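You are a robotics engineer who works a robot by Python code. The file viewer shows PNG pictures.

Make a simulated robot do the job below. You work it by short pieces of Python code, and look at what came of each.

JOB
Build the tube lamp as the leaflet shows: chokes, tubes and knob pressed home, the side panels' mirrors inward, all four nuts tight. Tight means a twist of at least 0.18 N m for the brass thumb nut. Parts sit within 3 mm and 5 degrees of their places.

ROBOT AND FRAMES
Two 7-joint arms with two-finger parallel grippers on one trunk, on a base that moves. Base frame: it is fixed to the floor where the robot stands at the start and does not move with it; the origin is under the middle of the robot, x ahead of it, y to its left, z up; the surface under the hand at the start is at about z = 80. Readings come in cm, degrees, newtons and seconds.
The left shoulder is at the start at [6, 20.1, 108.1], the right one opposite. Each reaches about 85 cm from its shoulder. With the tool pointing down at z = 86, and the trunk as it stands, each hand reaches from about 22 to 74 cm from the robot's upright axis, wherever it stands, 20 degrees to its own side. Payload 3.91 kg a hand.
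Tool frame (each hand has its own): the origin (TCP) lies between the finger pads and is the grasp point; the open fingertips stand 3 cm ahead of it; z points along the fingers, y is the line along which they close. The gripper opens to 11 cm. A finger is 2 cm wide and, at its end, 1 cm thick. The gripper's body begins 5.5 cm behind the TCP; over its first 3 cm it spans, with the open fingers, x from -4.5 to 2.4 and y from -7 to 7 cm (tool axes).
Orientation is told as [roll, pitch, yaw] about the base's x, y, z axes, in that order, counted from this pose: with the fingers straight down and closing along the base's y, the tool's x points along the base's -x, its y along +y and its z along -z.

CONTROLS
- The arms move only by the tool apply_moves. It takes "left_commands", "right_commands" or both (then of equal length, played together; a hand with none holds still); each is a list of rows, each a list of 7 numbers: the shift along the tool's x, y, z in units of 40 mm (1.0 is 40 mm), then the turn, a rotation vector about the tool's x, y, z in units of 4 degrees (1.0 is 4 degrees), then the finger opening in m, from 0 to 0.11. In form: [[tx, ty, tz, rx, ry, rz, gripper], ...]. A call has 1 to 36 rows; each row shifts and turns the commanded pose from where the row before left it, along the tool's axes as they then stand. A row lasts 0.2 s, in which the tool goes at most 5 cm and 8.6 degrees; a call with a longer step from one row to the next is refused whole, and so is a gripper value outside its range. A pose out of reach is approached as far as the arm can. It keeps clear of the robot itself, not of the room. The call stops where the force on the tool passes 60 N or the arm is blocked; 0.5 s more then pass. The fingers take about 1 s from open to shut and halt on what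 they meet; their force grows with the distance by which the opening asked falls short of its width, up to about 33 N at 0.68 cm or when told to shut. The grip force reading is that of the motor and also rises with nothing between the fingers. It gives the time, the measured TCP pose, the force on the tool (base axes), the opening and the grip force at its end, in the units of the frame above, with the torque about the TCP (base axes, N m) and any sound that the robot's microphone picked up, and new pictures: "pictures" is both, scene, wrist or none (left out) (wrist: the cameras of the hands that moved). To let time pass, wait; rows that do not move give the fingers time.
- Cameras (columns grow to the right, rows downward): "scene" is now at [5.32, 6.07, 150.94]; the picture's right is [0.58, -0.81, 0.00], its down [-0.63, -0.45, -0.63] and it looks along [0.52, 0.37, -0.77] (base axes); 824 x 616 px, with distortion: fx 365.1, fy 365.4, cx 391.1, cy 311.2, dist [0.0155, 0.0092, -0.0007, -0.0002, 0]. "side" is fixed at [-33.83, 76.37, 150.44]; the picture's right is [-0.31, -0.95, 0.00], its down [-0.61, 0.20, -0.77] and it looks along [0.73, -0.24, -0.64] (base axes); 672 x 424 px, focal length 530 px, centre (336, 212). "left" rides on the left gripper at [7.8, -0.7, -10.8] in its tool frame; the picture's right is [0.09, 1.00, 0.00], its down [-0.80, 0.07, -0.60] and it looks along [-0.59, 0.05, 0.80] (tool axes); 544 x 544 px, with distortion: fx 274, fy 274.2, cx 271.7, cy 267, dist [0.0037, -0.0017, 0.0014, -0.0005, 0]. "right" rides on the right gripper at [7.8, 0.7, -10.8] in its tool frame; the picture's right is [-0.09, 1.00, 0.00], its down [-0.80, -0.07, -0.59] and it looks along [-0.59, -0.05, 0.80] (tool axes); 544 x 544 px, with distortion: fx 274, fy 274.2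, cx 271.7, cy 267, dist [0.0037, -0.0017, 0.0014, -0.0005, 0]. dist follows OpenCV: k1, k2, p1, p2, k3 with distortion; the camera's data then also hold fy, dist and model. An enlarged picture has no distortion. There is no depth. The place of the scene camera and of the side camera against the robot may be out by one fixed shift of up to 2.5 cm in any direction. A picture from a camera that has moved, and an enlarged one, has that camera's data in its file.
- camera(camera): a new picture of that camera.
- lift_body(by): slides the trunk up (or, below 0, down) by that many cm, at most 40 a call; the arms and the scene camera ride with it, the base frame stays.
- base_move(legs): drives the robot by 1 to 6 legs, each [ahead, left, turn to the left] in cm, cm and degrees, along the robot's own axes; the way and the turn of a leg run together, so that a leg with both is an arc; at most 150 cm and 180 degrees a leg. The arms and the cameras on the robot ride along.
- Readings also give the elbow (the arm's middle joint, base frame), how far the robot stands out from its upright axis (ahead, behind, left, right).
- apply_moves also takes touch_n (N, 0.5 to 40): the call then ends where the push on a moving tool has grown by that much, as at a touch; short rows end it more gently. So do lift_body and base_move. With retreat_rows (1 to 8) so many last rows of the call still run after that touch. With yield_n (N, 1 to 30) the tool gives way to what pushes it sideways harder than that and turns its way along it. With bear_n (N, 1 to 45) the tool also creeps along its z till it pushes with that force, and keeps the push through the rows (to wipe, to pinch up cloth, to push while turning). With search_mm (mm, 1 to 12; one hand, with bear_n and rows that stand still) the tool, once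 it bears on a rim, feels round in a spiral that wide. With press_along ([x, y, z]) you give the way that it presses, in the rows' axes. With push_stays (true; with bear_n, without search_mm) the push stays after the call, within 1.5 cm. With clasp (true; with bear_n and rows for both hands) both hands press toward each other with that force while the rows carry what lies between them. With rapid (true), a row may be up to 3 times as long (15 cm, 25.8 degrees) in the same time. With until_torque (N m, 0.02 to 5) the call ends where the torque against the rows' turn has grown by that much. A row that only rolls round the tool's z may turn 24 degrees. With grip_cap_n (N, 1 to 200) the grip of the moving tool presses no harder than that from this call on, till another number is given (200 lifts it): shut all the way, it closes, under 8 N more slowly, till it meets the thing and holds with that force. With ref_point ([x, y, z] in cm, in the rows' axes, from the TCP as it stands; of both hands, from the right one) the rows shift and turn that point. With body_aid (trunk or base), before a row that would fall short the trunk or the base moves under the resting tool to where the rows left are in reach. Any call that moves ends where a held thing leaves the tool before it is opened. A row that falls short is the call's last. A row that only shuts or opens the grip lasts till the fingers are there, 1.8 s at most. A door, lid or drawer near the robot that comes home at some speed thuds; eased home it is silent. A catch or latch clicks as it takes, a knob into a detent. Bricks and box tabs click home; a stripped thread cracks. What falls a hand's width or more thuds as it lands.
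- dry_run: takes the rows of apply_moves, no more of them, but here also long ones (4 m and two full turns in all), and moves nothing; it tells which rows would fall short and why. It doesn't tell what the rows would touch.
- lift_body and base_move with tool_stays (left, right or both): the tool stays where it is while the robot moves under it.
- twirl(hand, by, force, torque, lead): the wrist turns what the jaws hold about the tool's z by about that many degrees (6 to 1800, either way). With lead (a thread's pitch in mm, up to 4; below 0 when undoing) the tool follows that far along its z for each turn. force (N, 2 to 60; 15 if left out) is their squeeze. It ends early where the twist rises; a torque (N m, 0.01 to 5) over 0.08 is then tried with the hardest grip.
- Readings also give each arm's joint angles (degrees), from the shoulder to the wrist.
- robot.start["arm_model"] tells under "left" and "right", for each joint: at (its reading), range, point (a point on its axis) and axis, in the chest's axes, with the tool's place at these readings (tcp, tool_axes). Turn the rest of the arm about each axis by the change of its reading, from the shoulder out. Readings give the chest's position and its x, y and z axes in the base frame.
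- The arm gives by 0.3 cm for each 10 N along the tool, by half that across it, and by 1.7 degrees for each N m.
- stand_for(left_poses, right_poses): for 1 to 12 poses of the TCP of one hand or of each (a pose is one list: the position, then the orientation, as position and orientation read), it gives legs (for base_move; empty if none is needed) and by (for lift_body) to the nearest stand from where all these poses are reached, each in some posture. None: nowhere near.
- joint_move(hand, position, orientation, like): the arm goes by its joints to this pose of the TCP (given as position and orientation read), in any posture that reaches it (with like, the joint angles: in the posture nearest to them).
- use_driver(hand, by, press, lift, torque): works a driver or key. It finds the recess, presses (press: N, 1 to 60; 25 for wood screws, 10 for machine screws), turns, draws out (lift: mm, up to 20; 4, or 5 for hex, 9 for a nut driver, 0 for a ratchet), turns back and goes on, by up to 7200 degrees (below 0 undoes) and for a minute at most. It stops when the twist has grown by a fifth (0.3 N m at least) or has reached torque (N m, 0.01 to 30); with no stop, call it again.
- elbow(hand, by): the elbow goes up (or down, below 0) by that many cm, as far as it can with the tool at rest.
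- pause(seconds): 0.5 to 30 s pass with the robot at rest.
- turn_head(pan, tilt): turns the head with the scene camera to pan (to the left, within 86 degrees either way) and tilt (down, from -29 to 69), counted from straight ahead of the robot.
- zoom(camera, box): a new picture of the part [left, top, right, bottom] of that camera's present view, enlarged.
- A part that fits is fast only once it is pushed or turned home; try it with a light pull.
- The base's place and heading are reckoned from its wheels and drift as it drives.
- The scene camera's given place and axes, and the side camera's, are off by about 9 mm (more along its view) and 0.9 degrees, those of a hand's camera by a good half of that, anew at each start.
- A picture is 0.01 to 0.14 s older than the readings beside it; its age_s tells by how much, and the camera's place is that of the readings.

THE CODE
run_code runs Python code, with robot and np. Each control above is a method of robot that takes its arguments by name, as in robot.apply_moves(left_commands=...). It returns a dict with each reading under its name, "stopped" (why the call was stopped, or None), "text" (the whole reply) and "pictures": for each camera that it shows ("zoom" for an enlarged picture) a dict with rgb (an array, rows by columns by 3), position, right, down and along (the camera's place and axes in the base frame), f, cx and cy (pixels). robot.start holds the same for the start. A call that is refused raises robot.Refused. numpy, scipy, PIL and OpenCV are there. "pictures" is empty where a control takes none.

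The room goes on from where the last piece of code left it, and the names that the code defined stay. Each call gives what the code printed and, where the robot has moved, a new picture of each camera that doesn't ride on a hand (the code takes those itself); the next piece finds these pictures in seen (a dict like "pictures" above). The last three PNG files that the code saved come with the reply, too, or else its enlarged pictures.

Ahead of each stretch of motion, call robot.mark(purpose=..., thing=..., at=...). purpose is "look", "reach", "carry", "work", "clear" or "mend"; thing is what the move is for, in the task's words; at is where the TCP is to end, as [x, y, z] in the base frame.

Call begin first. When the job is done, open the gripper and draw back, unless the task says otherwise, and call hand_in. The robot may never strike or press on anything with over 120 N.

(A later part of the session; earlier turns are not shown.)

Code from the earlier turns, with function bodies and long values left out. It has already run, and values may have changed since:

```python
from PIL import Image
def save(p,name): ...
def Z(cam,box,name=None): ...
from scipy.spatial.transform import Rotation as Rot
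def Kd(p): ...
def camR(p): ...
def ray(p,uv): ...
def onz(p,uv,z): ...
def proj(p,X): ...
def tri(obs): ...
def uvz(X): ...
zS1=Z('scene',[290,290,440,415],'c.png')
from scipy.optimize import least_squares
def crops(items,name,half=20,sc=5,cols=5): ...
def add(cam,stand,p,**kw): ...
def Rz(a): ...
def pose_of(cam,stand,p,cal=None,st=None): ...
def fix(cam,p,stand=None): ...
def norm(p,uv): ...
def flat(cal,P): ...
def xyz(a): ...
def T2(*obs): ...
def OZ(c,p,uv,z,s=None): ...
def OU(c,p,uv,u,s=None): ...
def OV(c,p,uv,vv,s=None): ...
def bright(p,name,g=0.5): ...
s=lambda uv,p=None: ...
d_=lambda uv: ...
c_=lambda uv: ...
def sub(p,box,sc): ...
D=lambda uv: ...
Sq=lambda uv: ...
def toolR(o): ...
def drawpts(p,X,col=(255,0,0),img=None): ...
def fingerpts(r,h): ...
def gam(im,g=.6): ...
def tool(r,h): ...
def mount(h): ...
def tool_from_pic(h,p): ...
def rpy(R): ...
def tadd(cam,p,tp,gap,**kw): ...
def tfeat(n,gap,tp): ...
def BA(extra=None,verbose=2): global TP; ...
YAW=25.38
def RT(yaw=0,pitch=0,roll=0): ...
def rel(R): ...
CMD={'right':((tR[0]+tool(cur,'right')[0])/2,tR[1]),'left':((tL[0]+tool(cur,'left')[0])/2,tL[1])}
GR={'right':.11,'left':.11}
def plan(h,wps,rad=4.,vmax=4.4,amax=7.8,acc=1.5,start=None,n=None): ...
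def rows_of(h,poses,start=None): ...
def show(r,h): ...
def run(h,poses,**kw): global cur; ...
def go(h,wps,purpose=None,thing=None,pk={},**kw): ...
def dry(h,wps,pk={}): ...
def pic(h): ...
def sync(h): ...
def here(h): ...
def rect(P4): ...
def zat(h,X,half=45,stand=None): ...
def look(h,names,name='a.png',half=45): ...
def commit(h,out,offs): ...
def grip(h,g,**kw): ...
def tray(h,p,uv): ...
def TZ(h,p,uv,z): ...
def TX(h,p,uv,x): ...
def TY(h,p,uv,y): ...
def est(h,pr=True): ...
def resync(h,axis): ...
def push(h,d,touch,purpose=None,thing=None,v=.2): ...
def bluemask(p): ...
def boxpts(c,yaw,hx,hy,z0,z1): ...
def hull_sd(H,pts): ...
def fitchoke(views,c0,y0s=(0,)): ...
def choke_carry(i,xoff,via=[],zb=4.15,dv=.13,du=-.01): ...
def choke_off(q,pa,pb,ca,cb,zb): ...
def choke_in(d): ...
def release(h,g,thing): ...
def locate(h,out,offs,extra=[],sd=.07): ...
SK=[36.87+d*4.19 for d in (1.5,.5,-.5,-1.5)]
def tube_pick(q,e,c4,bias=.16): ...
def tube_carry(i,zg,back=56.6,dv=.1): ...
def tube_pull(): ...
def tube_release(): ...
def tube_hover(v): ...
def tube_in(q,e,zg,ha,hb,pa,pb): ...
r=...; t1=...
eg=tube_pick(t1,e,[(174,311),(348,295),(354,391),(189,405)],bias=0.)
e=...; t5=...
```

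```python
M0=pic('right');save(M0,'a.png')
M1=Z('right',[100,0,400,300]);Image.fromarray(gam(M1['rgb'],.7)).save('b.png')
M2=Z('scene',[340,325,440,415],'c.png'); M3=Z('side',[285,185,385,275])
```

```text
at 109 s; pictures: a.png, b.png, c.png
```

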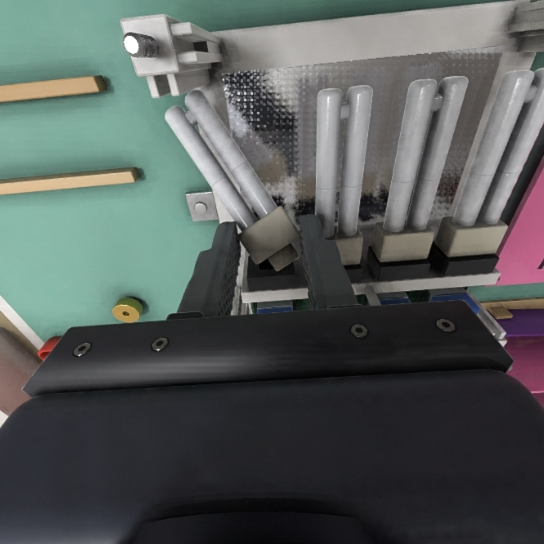

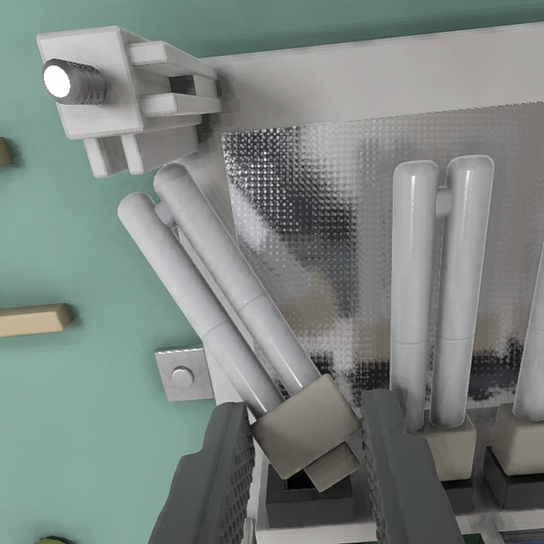

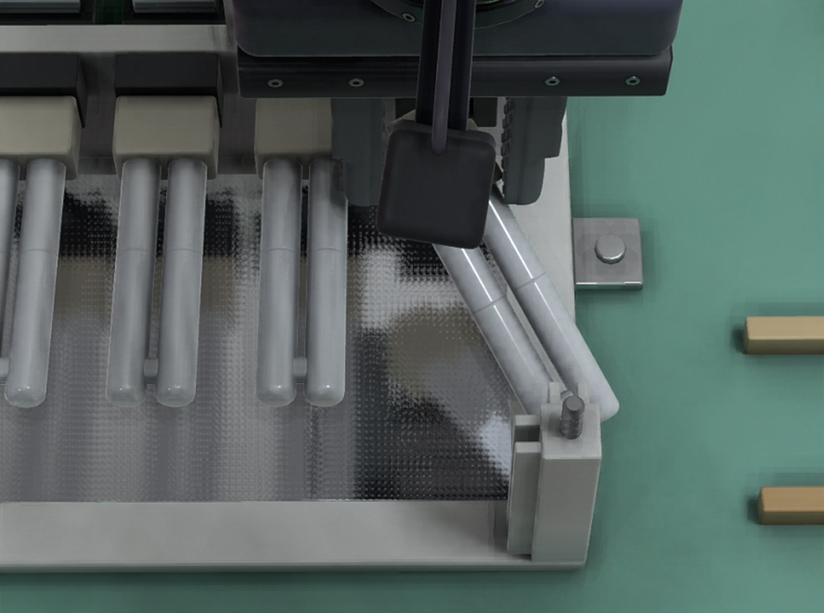

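```python
print(T2(('right',1,M1,(133,207)),('scene',1,M2,(604,405))),T2(('right',1,M1,(220,335)),('scene',1,M2,(530,290))),T2(('right',1,M1,(256,304)),('scene',1,M2,(484,306))))
TM=dict(A=(-.94,-1.475,.83),B=(-.94,1.475,.83),C=(.94,1.475,.83),D=(.94,-1.475,.83),pR=(1.96,-.79,.44),pL=(1.96,.79,.44),tR=(-7.95,-.68,0),tL=(-7.95,.68,0),mR=(-3.9,-.68,0),mL=(-3.9,.68,0))
def tubefit(obs,x0):
    ob=[(np.array(TM[n]),fix(c,p),np.array(uv,float),w) for n,c,p,uv,w in obs]
    def res(x):
        Q=Rz(YAW)@Rot.from_euler('xyz',x[3:],degrees=True).as_matrix()
        return np.concatenate([(proj(q,xyz(x[:3])+Q@m)[0]-uv)*w for m,q,uv,w in ob])
    so=least_squares(res,x0);print('tube',so.x,so.fun.round(1));return so.x
x=tubefit([('A','right',t5,(136,125),1),('B','right',t5,(319,3),1),('C','right',t5,(399,126),1),('D','right',t5,(213,251),1),('pR','right',t5,(300,279),1),('pL','right',t5,(397,218),1),('tR','right',M1,(135,209),1),('tL','right',M1,(172,180),1),('tR','scene',M2,(603,402),.5)],[57,30.7,87,0,-20,25])
Q=Rot.from_euler('xyz',x[3:],degrees=True).as_matrix()
for n,m in TM.items(): print(n,x[:3]+Q@np.array(m))
ps=plan('right',[((56.02,6.53,94.8),),((56.5,30.745,94.8),RT(0)),((56.5,30.745,88.36),)],rad=2.5,start=(xyz([56.02,6.53,84.19]),RT(0)))
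print(np.array([uvz(p[0]) for p in ps]))
save(M3,'a.png')
```

```text
(array([50.71, 26.18, 84.04]), [0.08, 0.08]) (array([54.67, 28.05, 83.71]), [0.1, 0.1]) (array([53.4 , 29.52, 85.09]), [0.01, 0.01])
tube [ 56.71  30.74  86.9  -10.85 -22.26  31.46] [-4.6  6.   2.1 -0.9  2.3  0.8 -0.2 -1.8 -1.  -1.5  0.1 -2.8  0.9  0.8  0.6  0.4 -2.9  2.1]
A [56.29 28.97 87.56]
B [54.96 31.55 87.04]
C [56.44 32.46 87.75]
D [57.78 29.88 88.27]
pR [58.43 30.98 88.18]
pL [57.72 32.36 87.9 ]
tR [50.74 26.31 84.01]
tL [50.13 27.5  83.77]
mR [53.94 28.26 85.54]
mL [53.33 29.45 85.3 ]
[[56.02  6.53 85.18]
 [56.02  6.53 87.59]
 [56.02  6.53 91.41]
 [56.05  8.25 94.72]
 [56.14 12.4  94.8 ]
 [56.22 16.55 94.8 ]
 [56.3  20.71 94.8 ]
 [56.38 24.86 94.8 ]
 [56.47 29.01 94.73]
 [56.5  30.75 91.76]
 [56.5  30.75 89.35]
 [56.5  30.75 88.36]]
at 109 s; pictures: a.png
```

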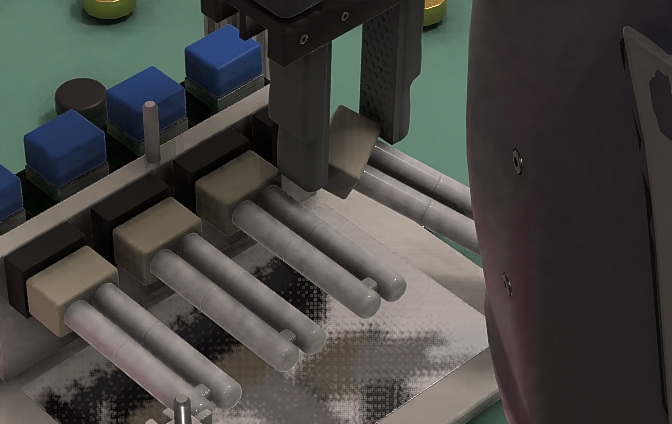

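```python
r=go('right',[((56.7,30.7,89.9),),((57.2,30.6,90.8),),((57.4,30.6,93),),((57.4,30.6,98),)],'mend','tube',pk=dict(rad=.4,vmax=.9,acc=.3))
est('right')
save(pic('right'),'a.png');M1=Z('right',[100,0,400,300]);Image.fromarray(gam(M1['rgb'],.7)).save('b.png')
t5=Z('right',[205,190,335,320]);Image.fromarray(gam(t5['rgb'],.6)).save('c.png')
```

```text
r t 112.1 uvz [57.54 30.61 97.74] rpy [-0.1  0.1  0. ] err [ 0.14  0.01 -0.26] F [-0.2 -0.  -1.1] M [ 0.02 -0.01 -0.01] gap 3.45 gf 33.1 q [-41.3, 39.4, -14.9, 99.7, -10.4, 52.3, 36.0]
   >> None ["right joints allow a turn about the tool's z of: [190.0, -240.0]"]
  cam [57.67 30.51 97.99] [-0.28  0.1   0.13] read [57.54 30.61 97.74] est-cmd [ 0.21 -0.04 -0.14]
at 112 s; pictures: scene, side, a.png, b.png, c.png
```

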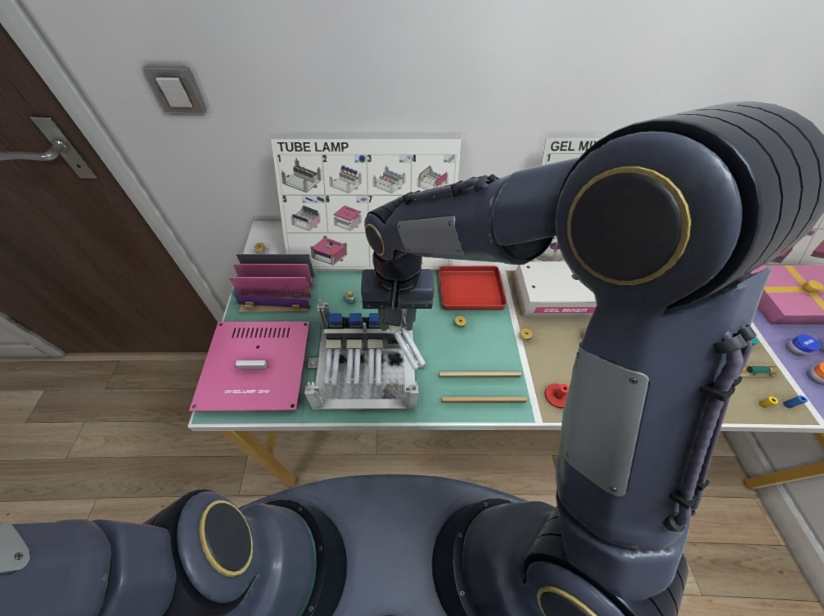

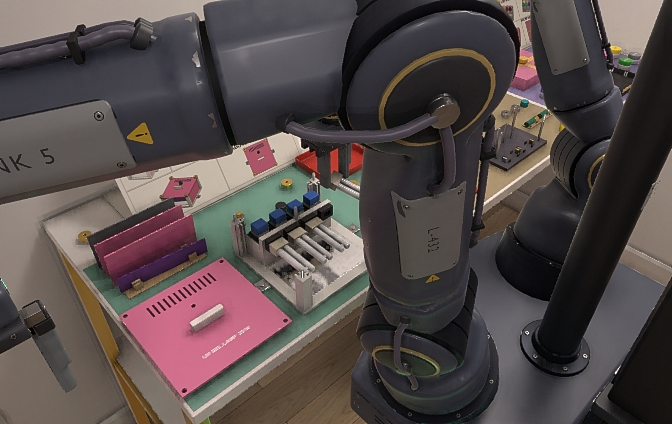

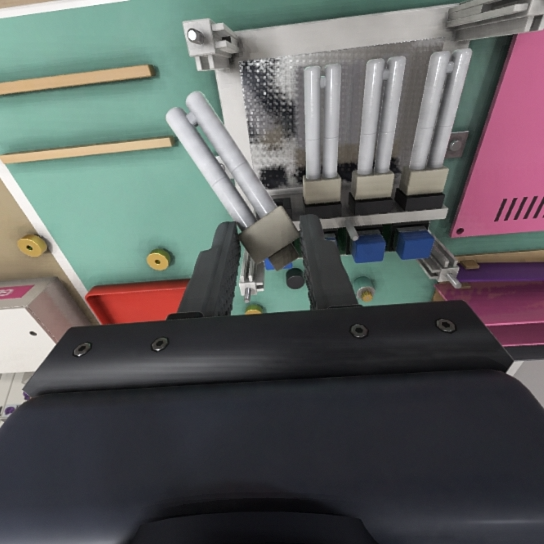

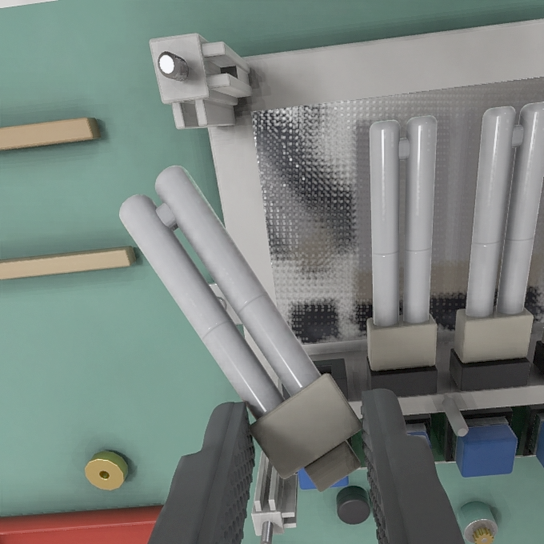

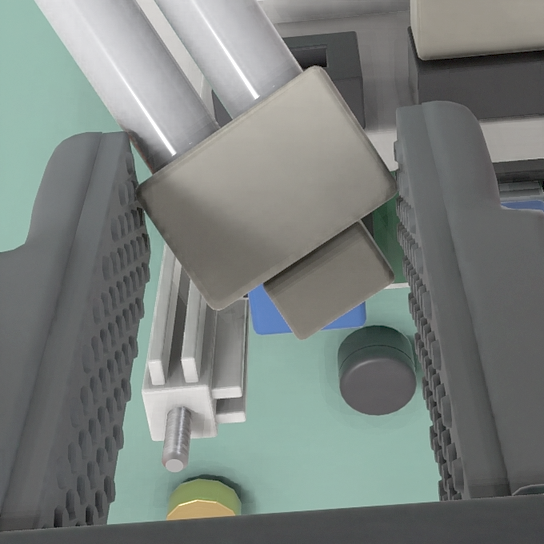

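```python
M2=Z('scene',[360,305,450,385],'a.png'); M3=Z('side',[300,150,380,215],'b.png')
```

```text
at 112 s; pictures: a.png, b.png
```

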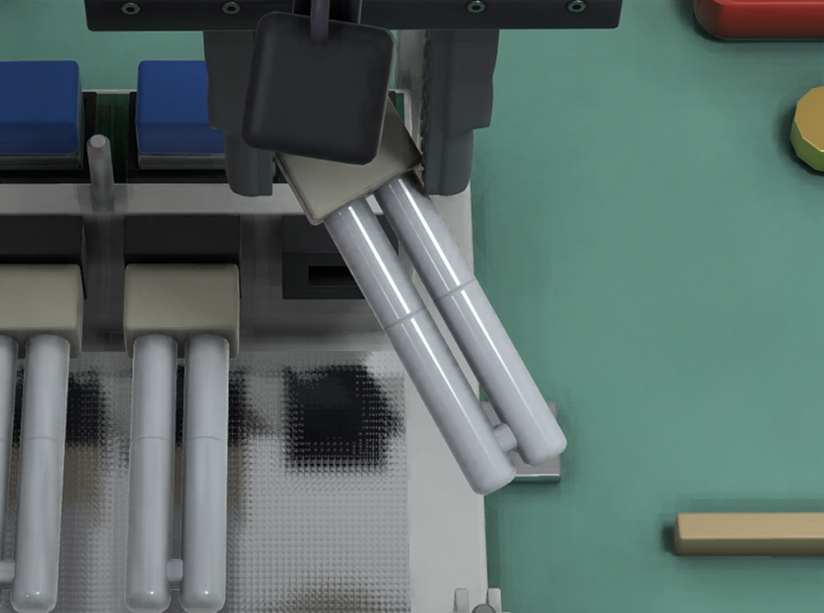

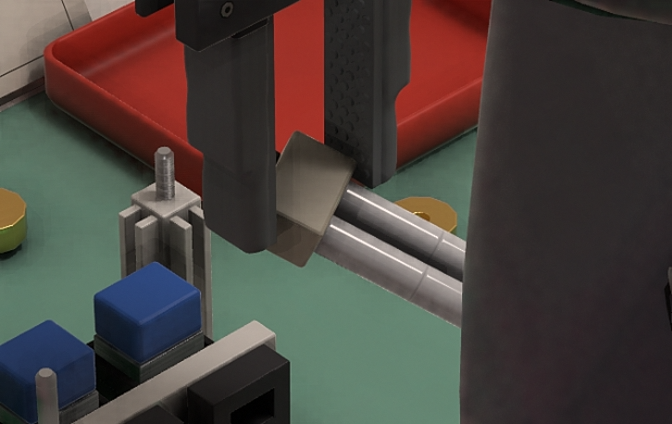

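```python
TM.update(Bb=(-.94,1.475,-.83),tR=(-7.8,-.68,0),tL=(-7.8,.68,0))
x=tubefit([('A','right',t5,(136,188),1),('B','right',t5,(318,65),1),('C','right',t5,(399,189),1),('D','right',t5,(215,313),1),('pR','right',t5,(301,341),1),('pL','right',t5,(397,280),1),('tR','right',M1,(139,214),1),('tL','right',M1,(174,185),1),
 ('tR','scene',M2,(543,442),.5),('tL','scene',M2,(493,473),.5),('B','scene',M2,(314,226),.5),('A','scene',M2,(422,160),.5),('D','side',M3,(297,130),.5),('A','side',M3,(356,162),.5),('B','side',M3,(323,236),.5),('Bb','side',M3,(302,268),.5)],[57.5,30.7,95,-10,-20,30])
Pt,Rt=tool_from_pic('right',t5)
Qw=Rz(YAW)@Rot.from_euler('xyz',x[3:],degrees=True).as_matrix()
off=Rt.T@(xyz(x[:3])-Pt); Rrel=Rt.T@Qw; print(off)
Rn=Rz(YAW)@Rrel.T; Pn=xyz([56.55,15.,81.78])-Rn@off; print(uvz(Pn),rel(Rn))
print('finger corners z',[round((Pn+Rn@np.array([a,b,3]))[2],2) for a in(-1,1) for b in(-2.75,-1.72,1.72,2.75)],'u',[round(uvz(Pn+Rn@np.array([a,b,3]))[0],2) for a in(-1,1) for b in(-2.75,-1.72,1.72,2.75)])
pn=uvz(Pn)
wp=[((57.4,23,98),),(pn+[0,0,7],Rn),(pn+[0,0,.6],Rn)]
dry('right',wp,dict(rad=2,vmax=2,amax=5,acc=.6))
```

```text
tube [ 57.7   30.52  94.96 -10.93 -20.35  30.93] [-3.5  4.   2.6 -0.8  1.3 -1.  -1.6 -3.8 -1.9 -4.  -0.6 -4.6  1.   0.9  2.3  0.5 -3.7 -6.7 -4.  -7.9 -0.9 -7.2  0.1 -4.3 -0.6 -2.1  0.4 -3.3 -0.7 -3.4  1.3
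 -2.1]
[-0.03  0.02  3.03]
[57.58 14.47 84.58] [ -1.03  23.07 -28.99]
finger corners z [np.float64(81.47), np.float64(81.45), np.float64(81.4), np.float64(81.38), np.float64(82.25), np.float64(82.24), np.float64(82.18), np.float64(82.16)] u [np.float64(56.01), np.float64(56.51), np.float64(58.15), np.float64(58.65), np.float64(54.41), np.float64(54.9), np.float64(56.54), np.float64(57.04)]
17 every row is in reach
at 112 s; pictures: scene, side
```

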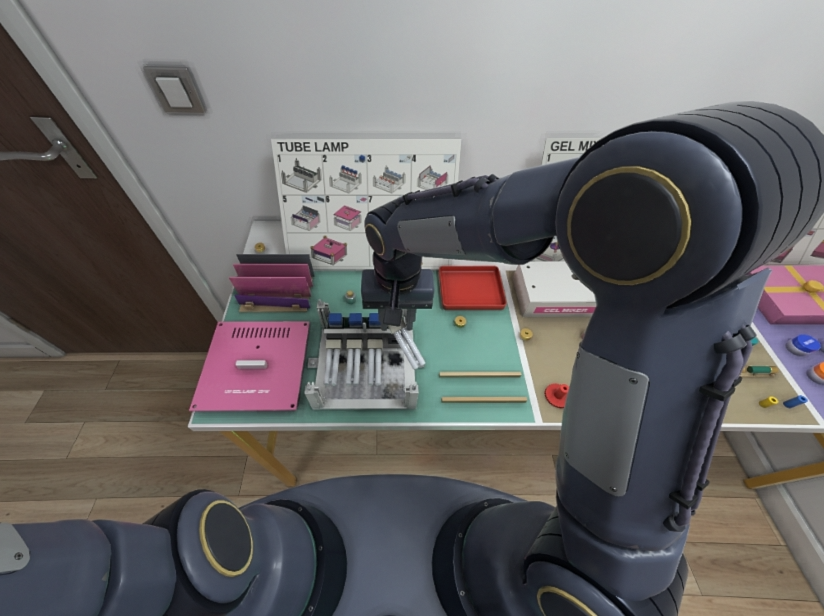

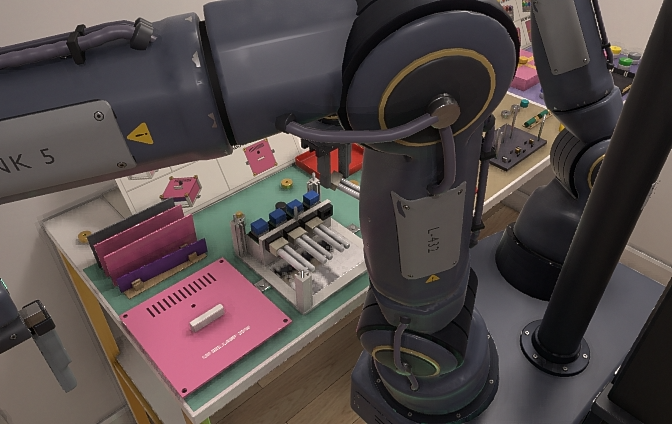

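```python
r=go('right',wp,'mend','tube',pk=dict(rad=2,vmax=2,amax=5,acc=.6))
est('right');M2=Z('scene',[430,330,530,415],'a.png');M1=Z('right',[100,0,400,300],'b.png')
```

```text
r t 115.9 uvz [57.7  14.43 85.2 ] rpy [ -1.2  23.  -28.9] err [ 0.12 -0.04  0.02] F [-0.6 -0.8  0.4] M [ 0.02 -0.02  0.01] gap 3.46 gf 33.0 q [-10.7, 50.8, -19.1, 96.0, 5.2, 55.2, 24.3]
   >> None ["right joints allow a turn about the tool's z of: [190.0, -250.0]"]
  cam [57.87 14.27 85.13] [ -1.32  22.91 -28.95] read [57.7  14.43 85.2 ] est-cmd [ 0.2  -0.12 -0.01]
at 116 s; pictures: scene, side, a.png, b.png
```

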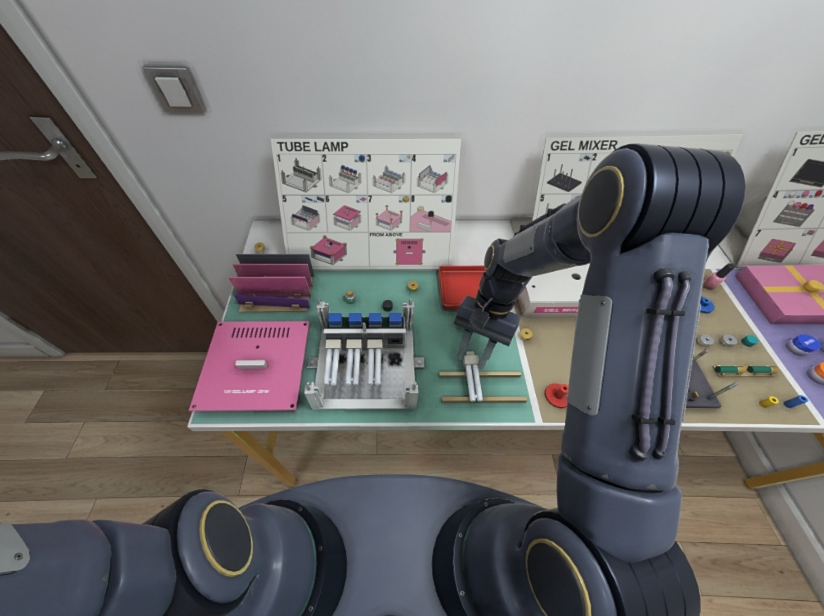

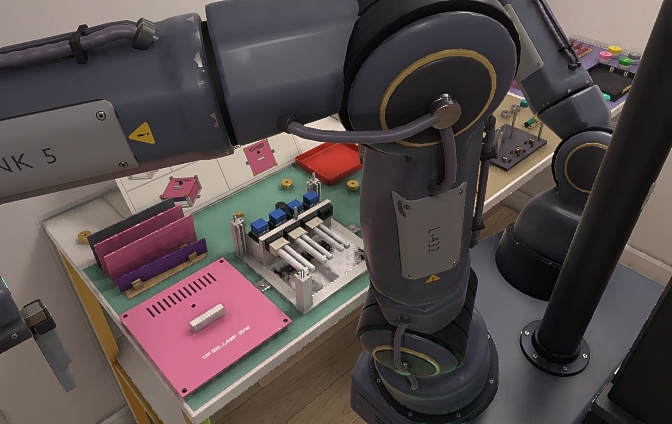

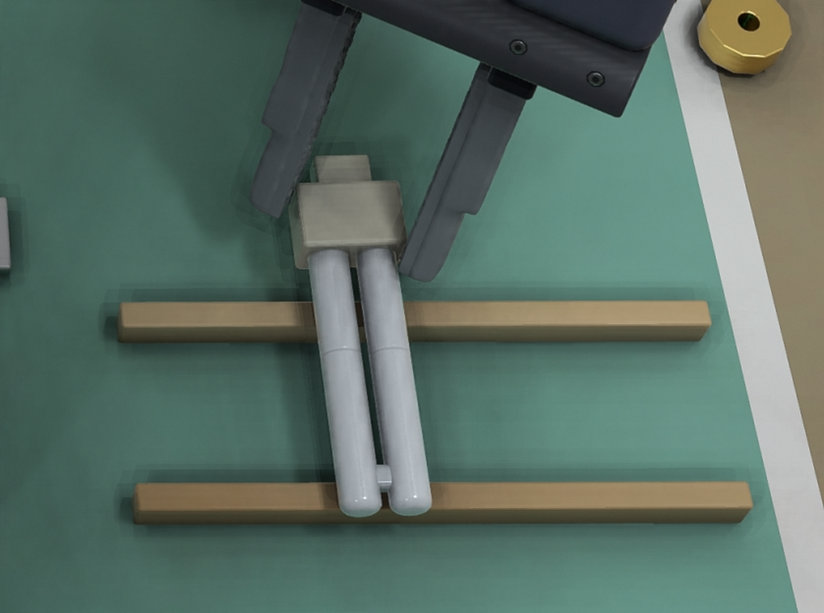

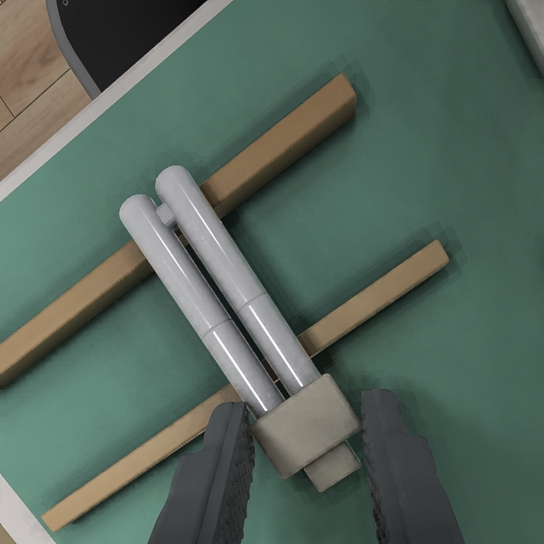

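```python
p0=here('right')
r=go('right',[(p0+[-.3,0,-.3],),(p0+[-.3,0,-.75],)],'mend','tube',pk=dict(rad=.1,vmax=.2,acc=.3),touch_n=2)
if r['stopped']: resync('right',[0,0,1])
r=grip('right',.046)
M2=Z('scene',[430,330,530,415],'a.png')
```

```text
r t 117.2 uvz [57.45 14.48 85.  ] rpy [ -1.2  22.9 -28.8] err [0.17 0.02 0.57] F [-0.3 -0.3 -0.6] M [-0.   -0.01  0.01] gap 3.42 gf 33.3 q [-10.6, 50.8, -19.1, 96.5, 5.2, 54.6, 24.2]
   >> stopped in row 4 (right hand): the force on the tool changed by as much as was asked; the commanded pose now lies on the row's line, as far along as the tool got ["right joints allow a turn about the tool's z of: [190.0, -250.0]", "stopped in row 4 (right hand): the force on the tool changed by as much as was asked; the commanded pose now lies on the row's line, as far along as the tool got"]
r t 118.0 uvz [57.46 14.42 84.95] rpy [ -1.3  22.8 -28.9] err [ 0.18 -0.04 -0.07] F [-0.   0.1 -0.1] M [-0.01 -0.   -0.03] gap 4.63 gf 0.0 q [-10.6, 50.9, -19.1, 96.5, 5.1, 54.6, 24.2]
   >> None ['left_mean force: [-0.07, 0.07, -0.06]', 'right_mean force: [0.13, -0.04, -0.33]', "right joints allow a turn about the tool's z of: [190.0, -250.0]"]
at 118 s; pictures: scene, side, a.png
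```

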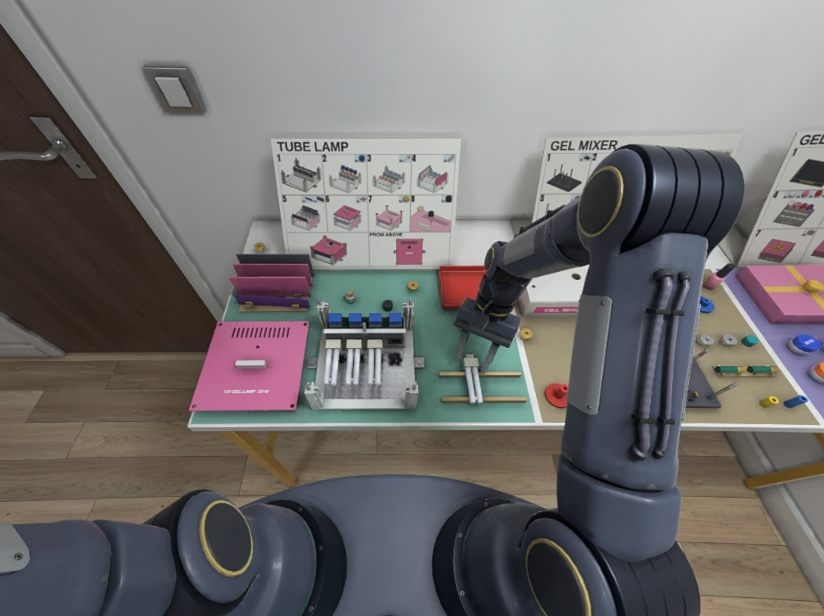

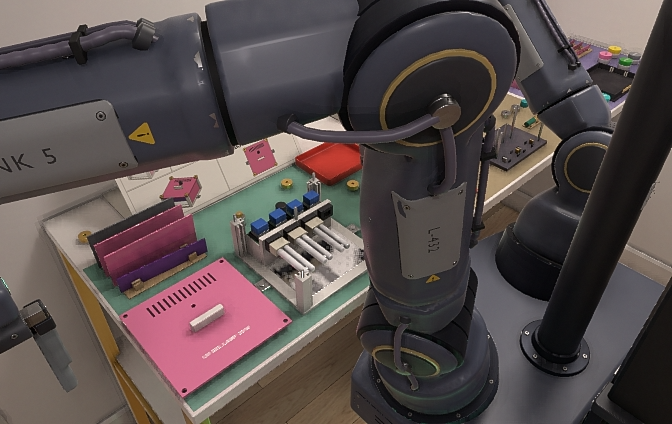

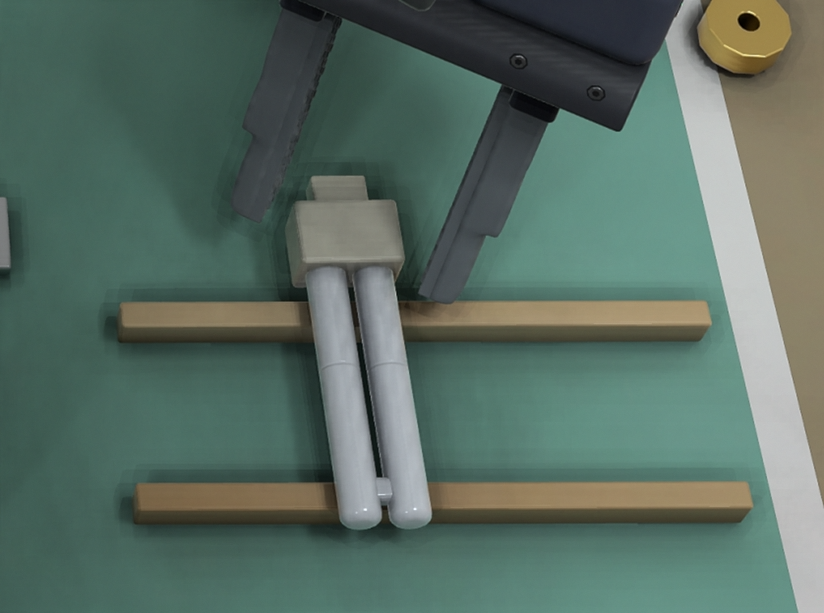

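```python
def plan(h,wps,rad=4.,vmax=4.4,amax=7.8,acc=1.3,start=None,n=None,lat=1.0):
    P0,R0_=start or CMD[h]; Ps=[P0];Rs=[R0_];Gs=[GR[h]]
    for w in wps:
        Ps.append(xyz(w[0]));Rs.append(Rs[-1] if len(w)<2 or w[1] is None else w[1]);Gs.append(w[2] if len(w)>2 and w[2] is not None else Gs[-1])
    rv=[np.zeros(3)]
    for a,b in zip(Rs[:-1],Rs[1:]):
        prev=rv[-1];v=Rot.from_matrix(b@R0_.T).as_rotvec();nv=np.linalg.norm(v)
        if nv>1e-6:
            alt=v*(nv-2*np.pi)/nv
            if np.linalg.norm(alt-prev)<np.linalg.norm(v-prev): v=alt
        rv.append(v)
    Q=[np.r_[p,v,i] for i,(p,v) in enumerate(zip(Ps,rv))]
    pts=[Q[0]]
    for i in range(1,len(Q)-1):
        l0=np.linalg.norm(Ps[i]-Ps[i-1])+1e-9;l1=np.linalg.norm(Ps[i+1]-Ps[i])+1e-9
        rd=rad[i-1] if hasattr(rad,'__len__') else rad
        a=Q[i]+(Q[i-1]-Q[i])*min(.5 if i>1 else .9,rd/l0);b=Q[i]+(Q[i+1]-Q[i])*min(.5 if i<len(Q)-2 else .9,rd/l1)
        pts+=[(1-t)**2*a+2*t*(1-t)*Q[i]+t*t*b for t in np.linspace(0,1,40)]
    pts.append(Q[-1]);pts=np.array(pts)
    ds=np.maximum(np.linalg.norm(np.diff(pts[:,:3],axis=0),axis=1)/vmax,np.degrees(np.linalg.norm(np.diff(pts[:,3:6],axis=0),axis=1))/amax)+1e-9
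    s=np.r_[0,np.cumsum(ds)];L=s[-1];M=400;sg=np.linspace(0,L,M+1);h_=L/M
    X=np.array([np.interp(sg,s,pts[:,j]) for j in range(7)]).T
    k=max(2,min(M//4,int(round(.5/vmax/h_))));cv=np.zeros(M+1)
    cv[k:-k]=np.linalg.norm(X[2*k:,:3]-2*X[k:-k,:3]+X[:-2*k,:3],axis=1)/(k*h_)**2
    v=np.minimum(1,np.sqrt(lat/(cv+1e-9)));a=acc/vmax;v[0]=v[-1]=min(1,a*.25)
    for i in range(M): v[i+1]=min(v[i+1],np.sqrt(v[i]**2+2*a*h_))
    for i in range(M,0,-1): v[i-1]=min(v[i-1],np.sqrt(v[i]**2+2*a*h_))
    T=np.r_[0,np.cumsum(2*h_/(v[1:]+v[:-1]))];N=max(1,int(np.ceil(T[-1]-.02)),n or 1)
    out=[]
    for t in np.arange(1,N+1)/N*T[-1]:
        q=np.array([np.interp(t,T,X[:,j]) for j in range(7)])
        out.append((q[:3],Rot.from_rotvec(q[3:6]).as_matrix()@R0_,Gs[min(len(Gs)-1,int(np.ceil(q[6]-1e-6)))]))
    return out
c=rect([OZ('scene',M2,uv,82.57) for uv in [(304,264),(404,262),(396,199),(296,201)]]);print(c)
ps=plan('right',[((56.02,14.9,95.5),),((56.5,30.745,95.5),RT(0)),((56.5,30.745,88.36),)],rad=2.,start=(xyz([56.02,14.9,84.19]),RT(0)))
print(np.array([uvz(p[0]) for p in ps]))
r=go('right',[((c[0][0]-.3-.2+.05,c[0][1]+.15,84.15),RT(.8))],'mend','tube',pk=dict(amax=6,acc=2))
e,_=est('right');t1=Z('right',[190,130,350,290],'a.png')
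```

```text
(array([56.48, 14.82, 82.57]), np.float64(2.88), np.float64(-88.9), np.float64(2.01), np.float64(-0.9))
[[56.02 14.9  85.15]
 [56.02 14.9  87.4 ]
 [56.02 14.9  90.78]
 [56.02 14.9  93.44]
 [56.03 15.28 94.87]
 [56.07 16.43 95.47]
 [56.14 18.72 95.5 ]
 [56.24 22.29 95.5 ]
 [56.36 26.16 95.5 ]
 [56.44 28.76 95.5 ]
 [56.48 30.15 95.09]
 [56.5  30.72 93.91]
 [56.5  30.75 91.57]
 [56.5  30.75 89.32]
 [56.5  30.75 88.36]]
r t 120.1 uvz [56.15 14.94 84.07] rpy [-0.2  0.1  0.9] err [ 0.13 -0.03 -0.08] F [ 0.7  1.  -0.3] M [0.02 0.01 0.  ] gap 4.63 gf 0.0 q [-20.7, 45.5, -22.0, 115.0, -11.2, 23.8, 14.2]
   >> None ["right joints allow a turn about the tool's z of: [220.0, -230.0]"]
  cam [56.28 14.77 84.21] [-0.17  0.03  0.88] read [56.15 14.94 84.07] est-cmd [ 0.19 -0.11 -0.01]
at 120 s; pictures: scene, side, a.png
```

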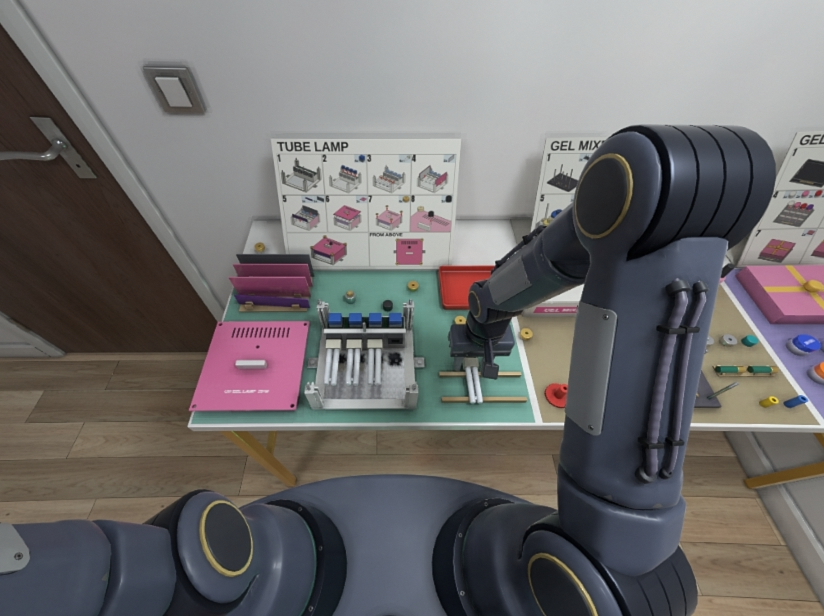

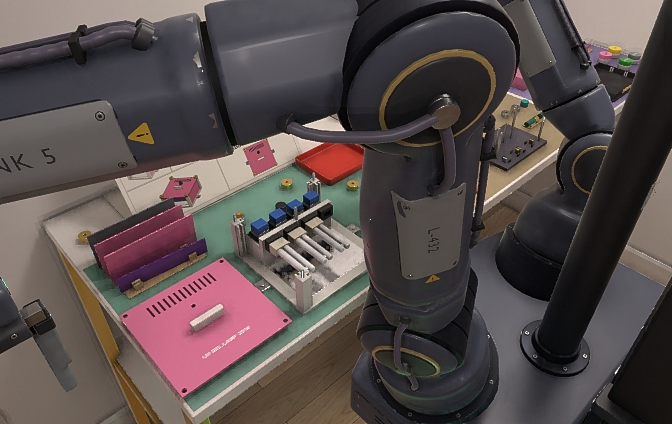

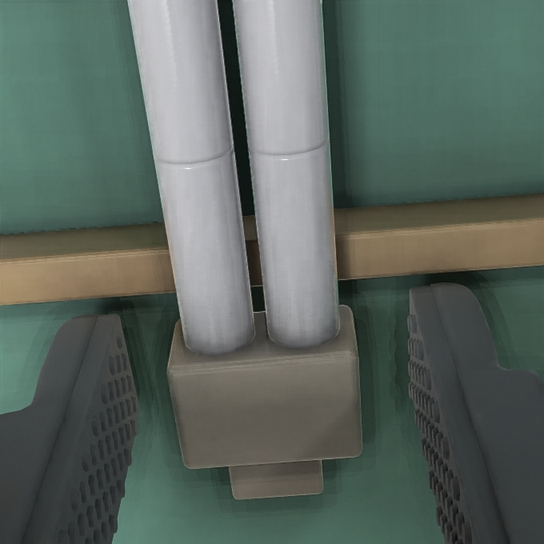

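```python
r=grip('right',0.)
eg,_=est('right')
p0=here('right')
r=go('right',[((p0[0],p0[1],97),),((56.45,SK[3]+.14,97),RT(0)),((56.45,SK[3]+.14,92.4),)],'carry','tube',pk=dict(rad=2.,vmax=3.8))
e,_=est('right');save(pic('right'),'a.png');M1=Z('right',[150,0,400,300]);Image.fromarray(gam(M1['rgb'],.7)).save('b.png')
```

```text
r t 121.1 uvz [56.14 14.89 84.22] rpy [-0.3  0.1  0.9] err [ 0.11 -0.08  0.07] F [-0.3 -1.8  1.6] M [-0.    0.02  0.02] gap 2.87 gf 32.6 q [-21.0, 45.5, -22.2, 115.1, -11.3, 23.7, 14.4]
   >> None ['left_mean force: [-0.1, 0.39, 0.06]', 'right_mean force: [-0.16, -0.03, 1.25]', "right joints allow a turn about the tool's z of: [220.0, -230.0]"]
  cam [56.29 14.93 84.24] [-0.21  0.06  0.86] read [56.14 14.89 84.22] est-cmd [ 0.19 -0.06  0.08]
r t 124.6 uvz [56.49 30.72 92.28] rpy [0.1 0.  0.3] err [ 0.04 -0.   -0.12] F [ 0.1 -0.2  0.2] M [ 0.02 -0.01  0.  ] gap 2.87 gf 33.2 q [-42.1, 45.2, -17.6, 103.9, -7.4, 42.3, 34.2]
   >> None ["right joints allow a turn about the tool's z of: [190.0, -250.0]"]
  cam [56.53 30.75 92.36] [0.13 0.13 0.33] read [56.49 30.72 92.28] est-cmd [ 0.06  0.01 -0.08]
at 125 s; pictures: scene, side, a.png, b.png
```

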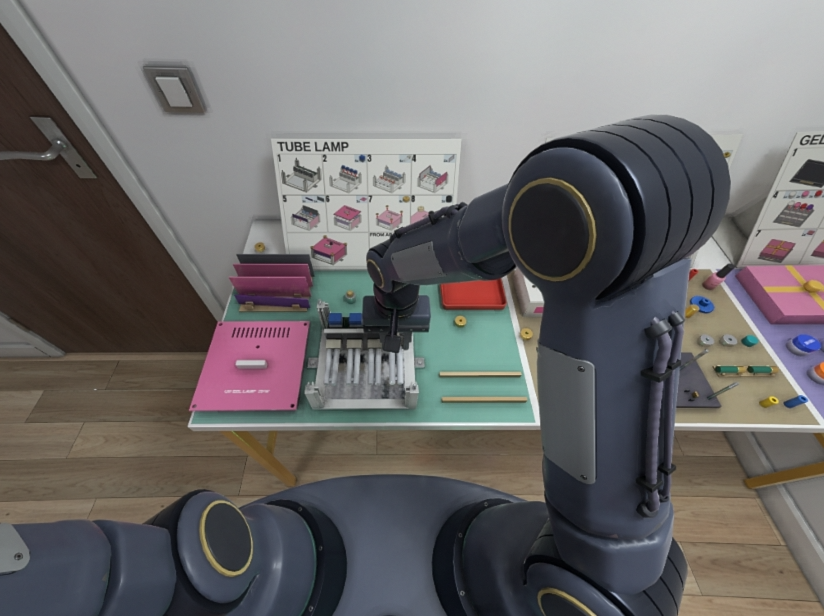

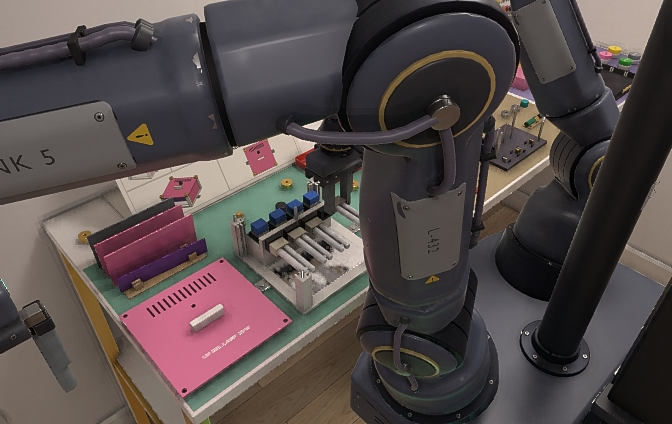

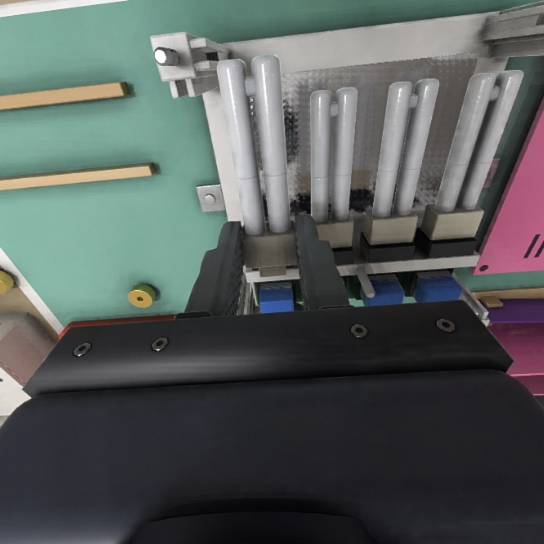

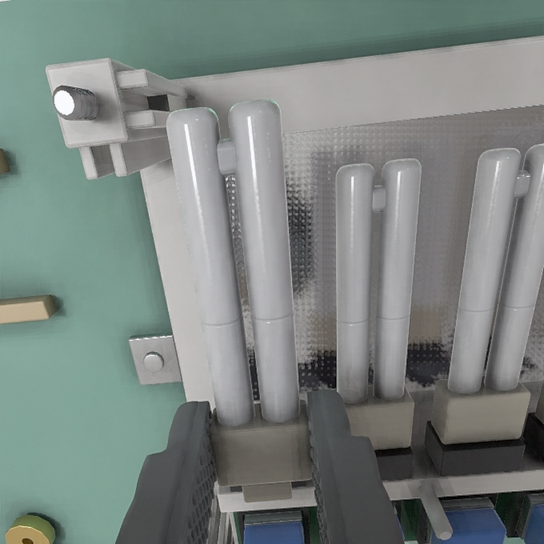

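```python
print('glass edge',OZ('right',M1,(167,125),89.85),'rail',OZ('right',M1,(152,122),88.4),'nb base',OZ('right',M1,(413,403),86.75))
p0=here('right')
r=go('right',[(p0+[-.03,-.07,-1],),((p0[0]-.03,p0[1]-.07,88.5),)],'carry','tube',pk=dict(rad=.3,vmax=.5,acc=.5),touch_n=3)
e,_=est('right');t5=Z('right',[205,205,335,335]);Image.fromarray(gam(t5['rgb'],.5)).save('b.png')
```

```text
glass edge [48.71 29.47 89.85] rail [48.61 28.9  88.4 ] nb base [57.64 36.25 86.75]
r t 126.8 uvz [56.52 30.64 88.53] rpy [0.1 0.  0.3] err [ 0.1  -0.01  0.03] F [-0.  -0.1 -0.6] M [ 0.01 -0.   -0.01] gap 2.87 gf 33.3 q [-40.0, 50.2, -17.2, 104.6, -7.4, 36.3, 33.8]
   >> None ["right joints allow a turn about the tool's z of: [190.0, -250.0]"]
  cam [56.71 30.53 88.55] [0.15 0.08 0.25] read [56.52 30.64 88.53] est-cmd [ 0.19 -0.07  0.04]
at 127 s; pictures: scene, side, b.png
```

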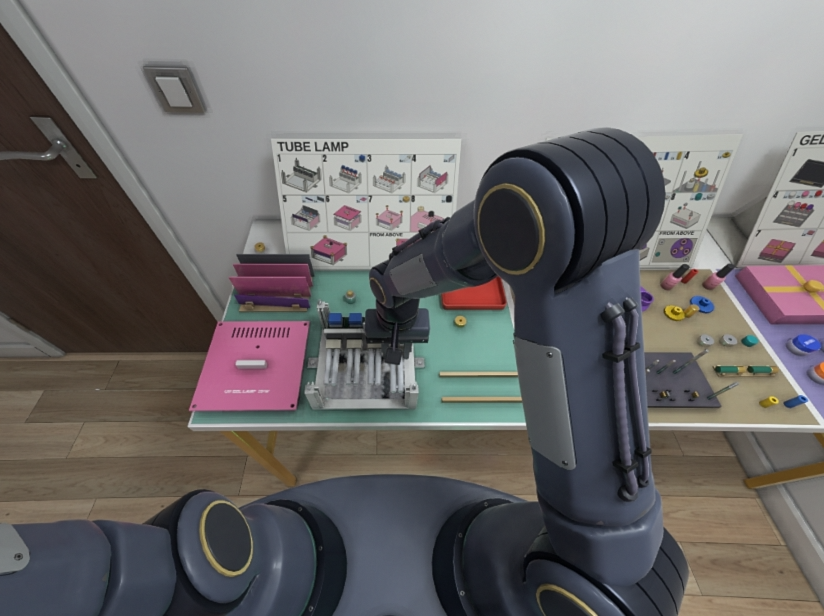

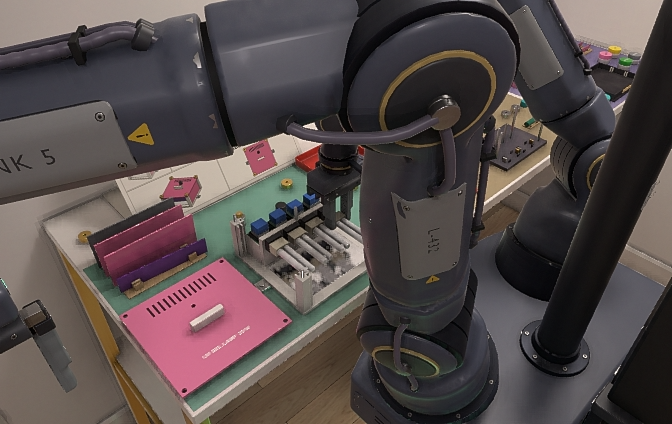

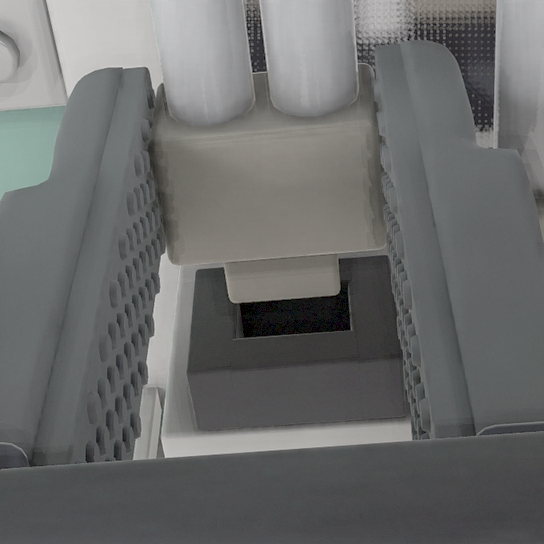

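```python
def tube_pull():
    return go('right',[(here('right')+[-.32,0,0],)],'work','tube',pk=dict(vmax=.16,acc=.3))
r=tube_in(t5,e,eg[2]-.04,(232,340),(354,330),(229,304),(340,294))
```

```text
[-3.13 -0.85  2.11] [-3.12  0.95  2.11] [-2.39 -0.8   2.02] [-2.36  0.8   2.02] dv 0.05 dz -0.14 gap 0.75 face u 59.7472180084798
r t 129.0 uvz [58.15 30.56 88.42] rpy [-0.1  0.3  0. ] err [-0.92 -0.15  0.06] F [-4.4 -1.5  3.7] M [-0.02 -0.08 -0.06] gap 2.87 gf 32.2 q [-38.6, 51.5, -17.0, 101.1, -7.2, 38.2, 32.9]
   >> stopped in row 8 (right hand): the force on the tool changed by as much as was asked; the commanded pose now lies on the row's line, as far along as the tool got ["right joints allow a turn about the tool's z of: [190.0, -250.0]", 'heard: snap', "stopped in row 8 (right hand): the force on the tool changed by as much as was asked; the commanded pose now lies on the row's line, as far along as the tool got"]
[58.21 30.71 88.36] went 1.786488063745466
r t 129.7 uvz [58.15 30.56 88.42] rpy [-0.   0.1  0. ] err [ 0.26 -0.15  0.06] F [4.9 0.5 1.6] M [-0.04  0.33  0.  ] gap 2.87 gf 32.7 q [-38.8, 51.4, -17.1, 101.4, -7.3, 37.9, 33.1]
   >> None ["right joints allow a turn about the tool's z of: [190.0, -250.0]"]
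at 130 s; pictures: scene, side, c.png
```

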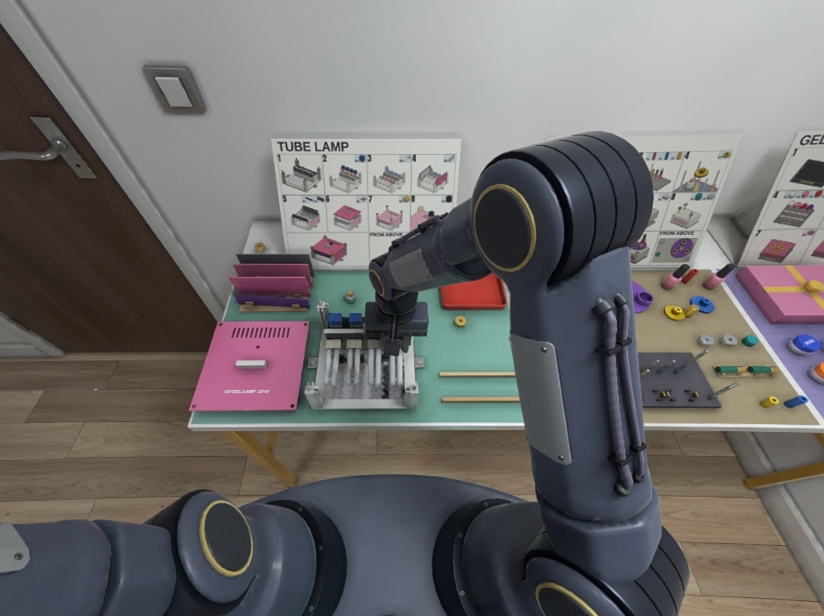

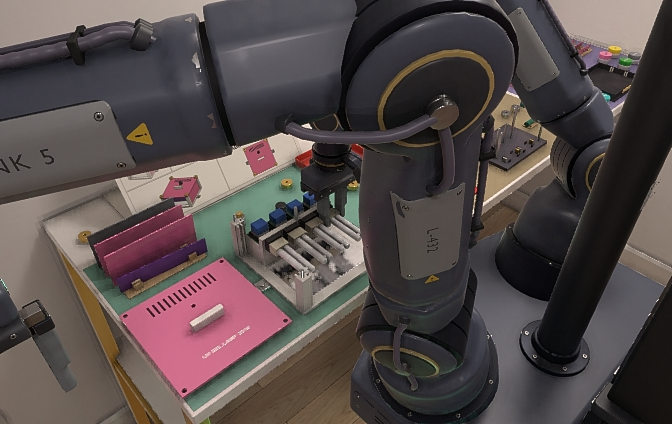

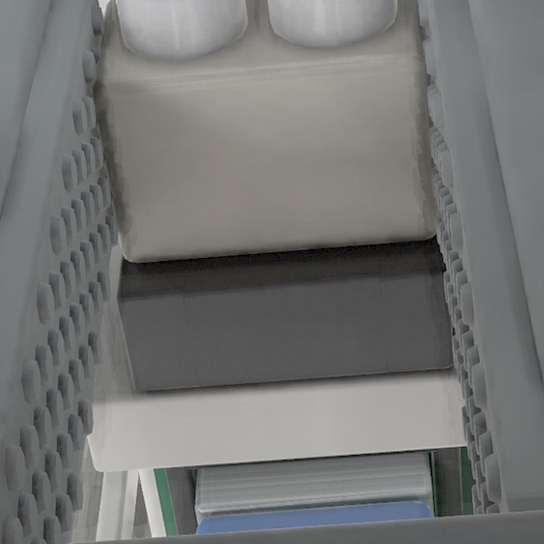

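```python
r=tube_release()
p0=here('right')
r=go('right',[((p0[0],p0[1],90.5),),((p0[0],p0[1],97),),((63,4,100),RT(0),.045)],'clear','tube',pk=dict(rad=[.1,3]))
est('right')
zS3=Z('scene',[300,295,430,415],'a.png')
zS4=Z('scene',[222,240,332,325],'b.png')
zD4=Z('side',[75,190,225,305],'c.png')
```

```text
r t 131.1 uvz [58.09 30.46 88.33] rpy [-0.   0.1  0. ] err [ 0.11 -0.21 -0.03] F [ 0.8 -0.4 -0.1] M [-0.01 -0.   -0.01] gap 3.28 gf 0.1 q [-38.8, 51.4, -17.2, 101.6, -7.3, 37.8, 33.1]
   >> None ['left_mean force: [0.2, 0.16, 0.01]', 'right_mean force: [1.75, -1.06, 1.02]', "right joints allow a turn about the tool's z of: [190.0, -250.0]"]
r t 134.7 uvz [63.08  3.89 99.86] rpy [0. 0. 0.] err [ 0.08 -0.11 -0.14] F [ 0.7  0.  -0.6] M [0.03 0.03 0.  ] gap 4.49 gf 0.1 q [-12.6, 27.7, -23.1, 94.6, -11.1, 57.3, -1.9]
   >> None ["right joints allow a turn about the tool's z of: [230.0, -190.0]"]
  cam [ 63.12   3.81 100.1 ] [ 0.09  0.09 -0.04] read [63.08  3.89 99.86] est-cmd [ 0.1  -0.15 -0.02]
at 135 s; pictures: scene, side, a.png, b.png, c.png
```

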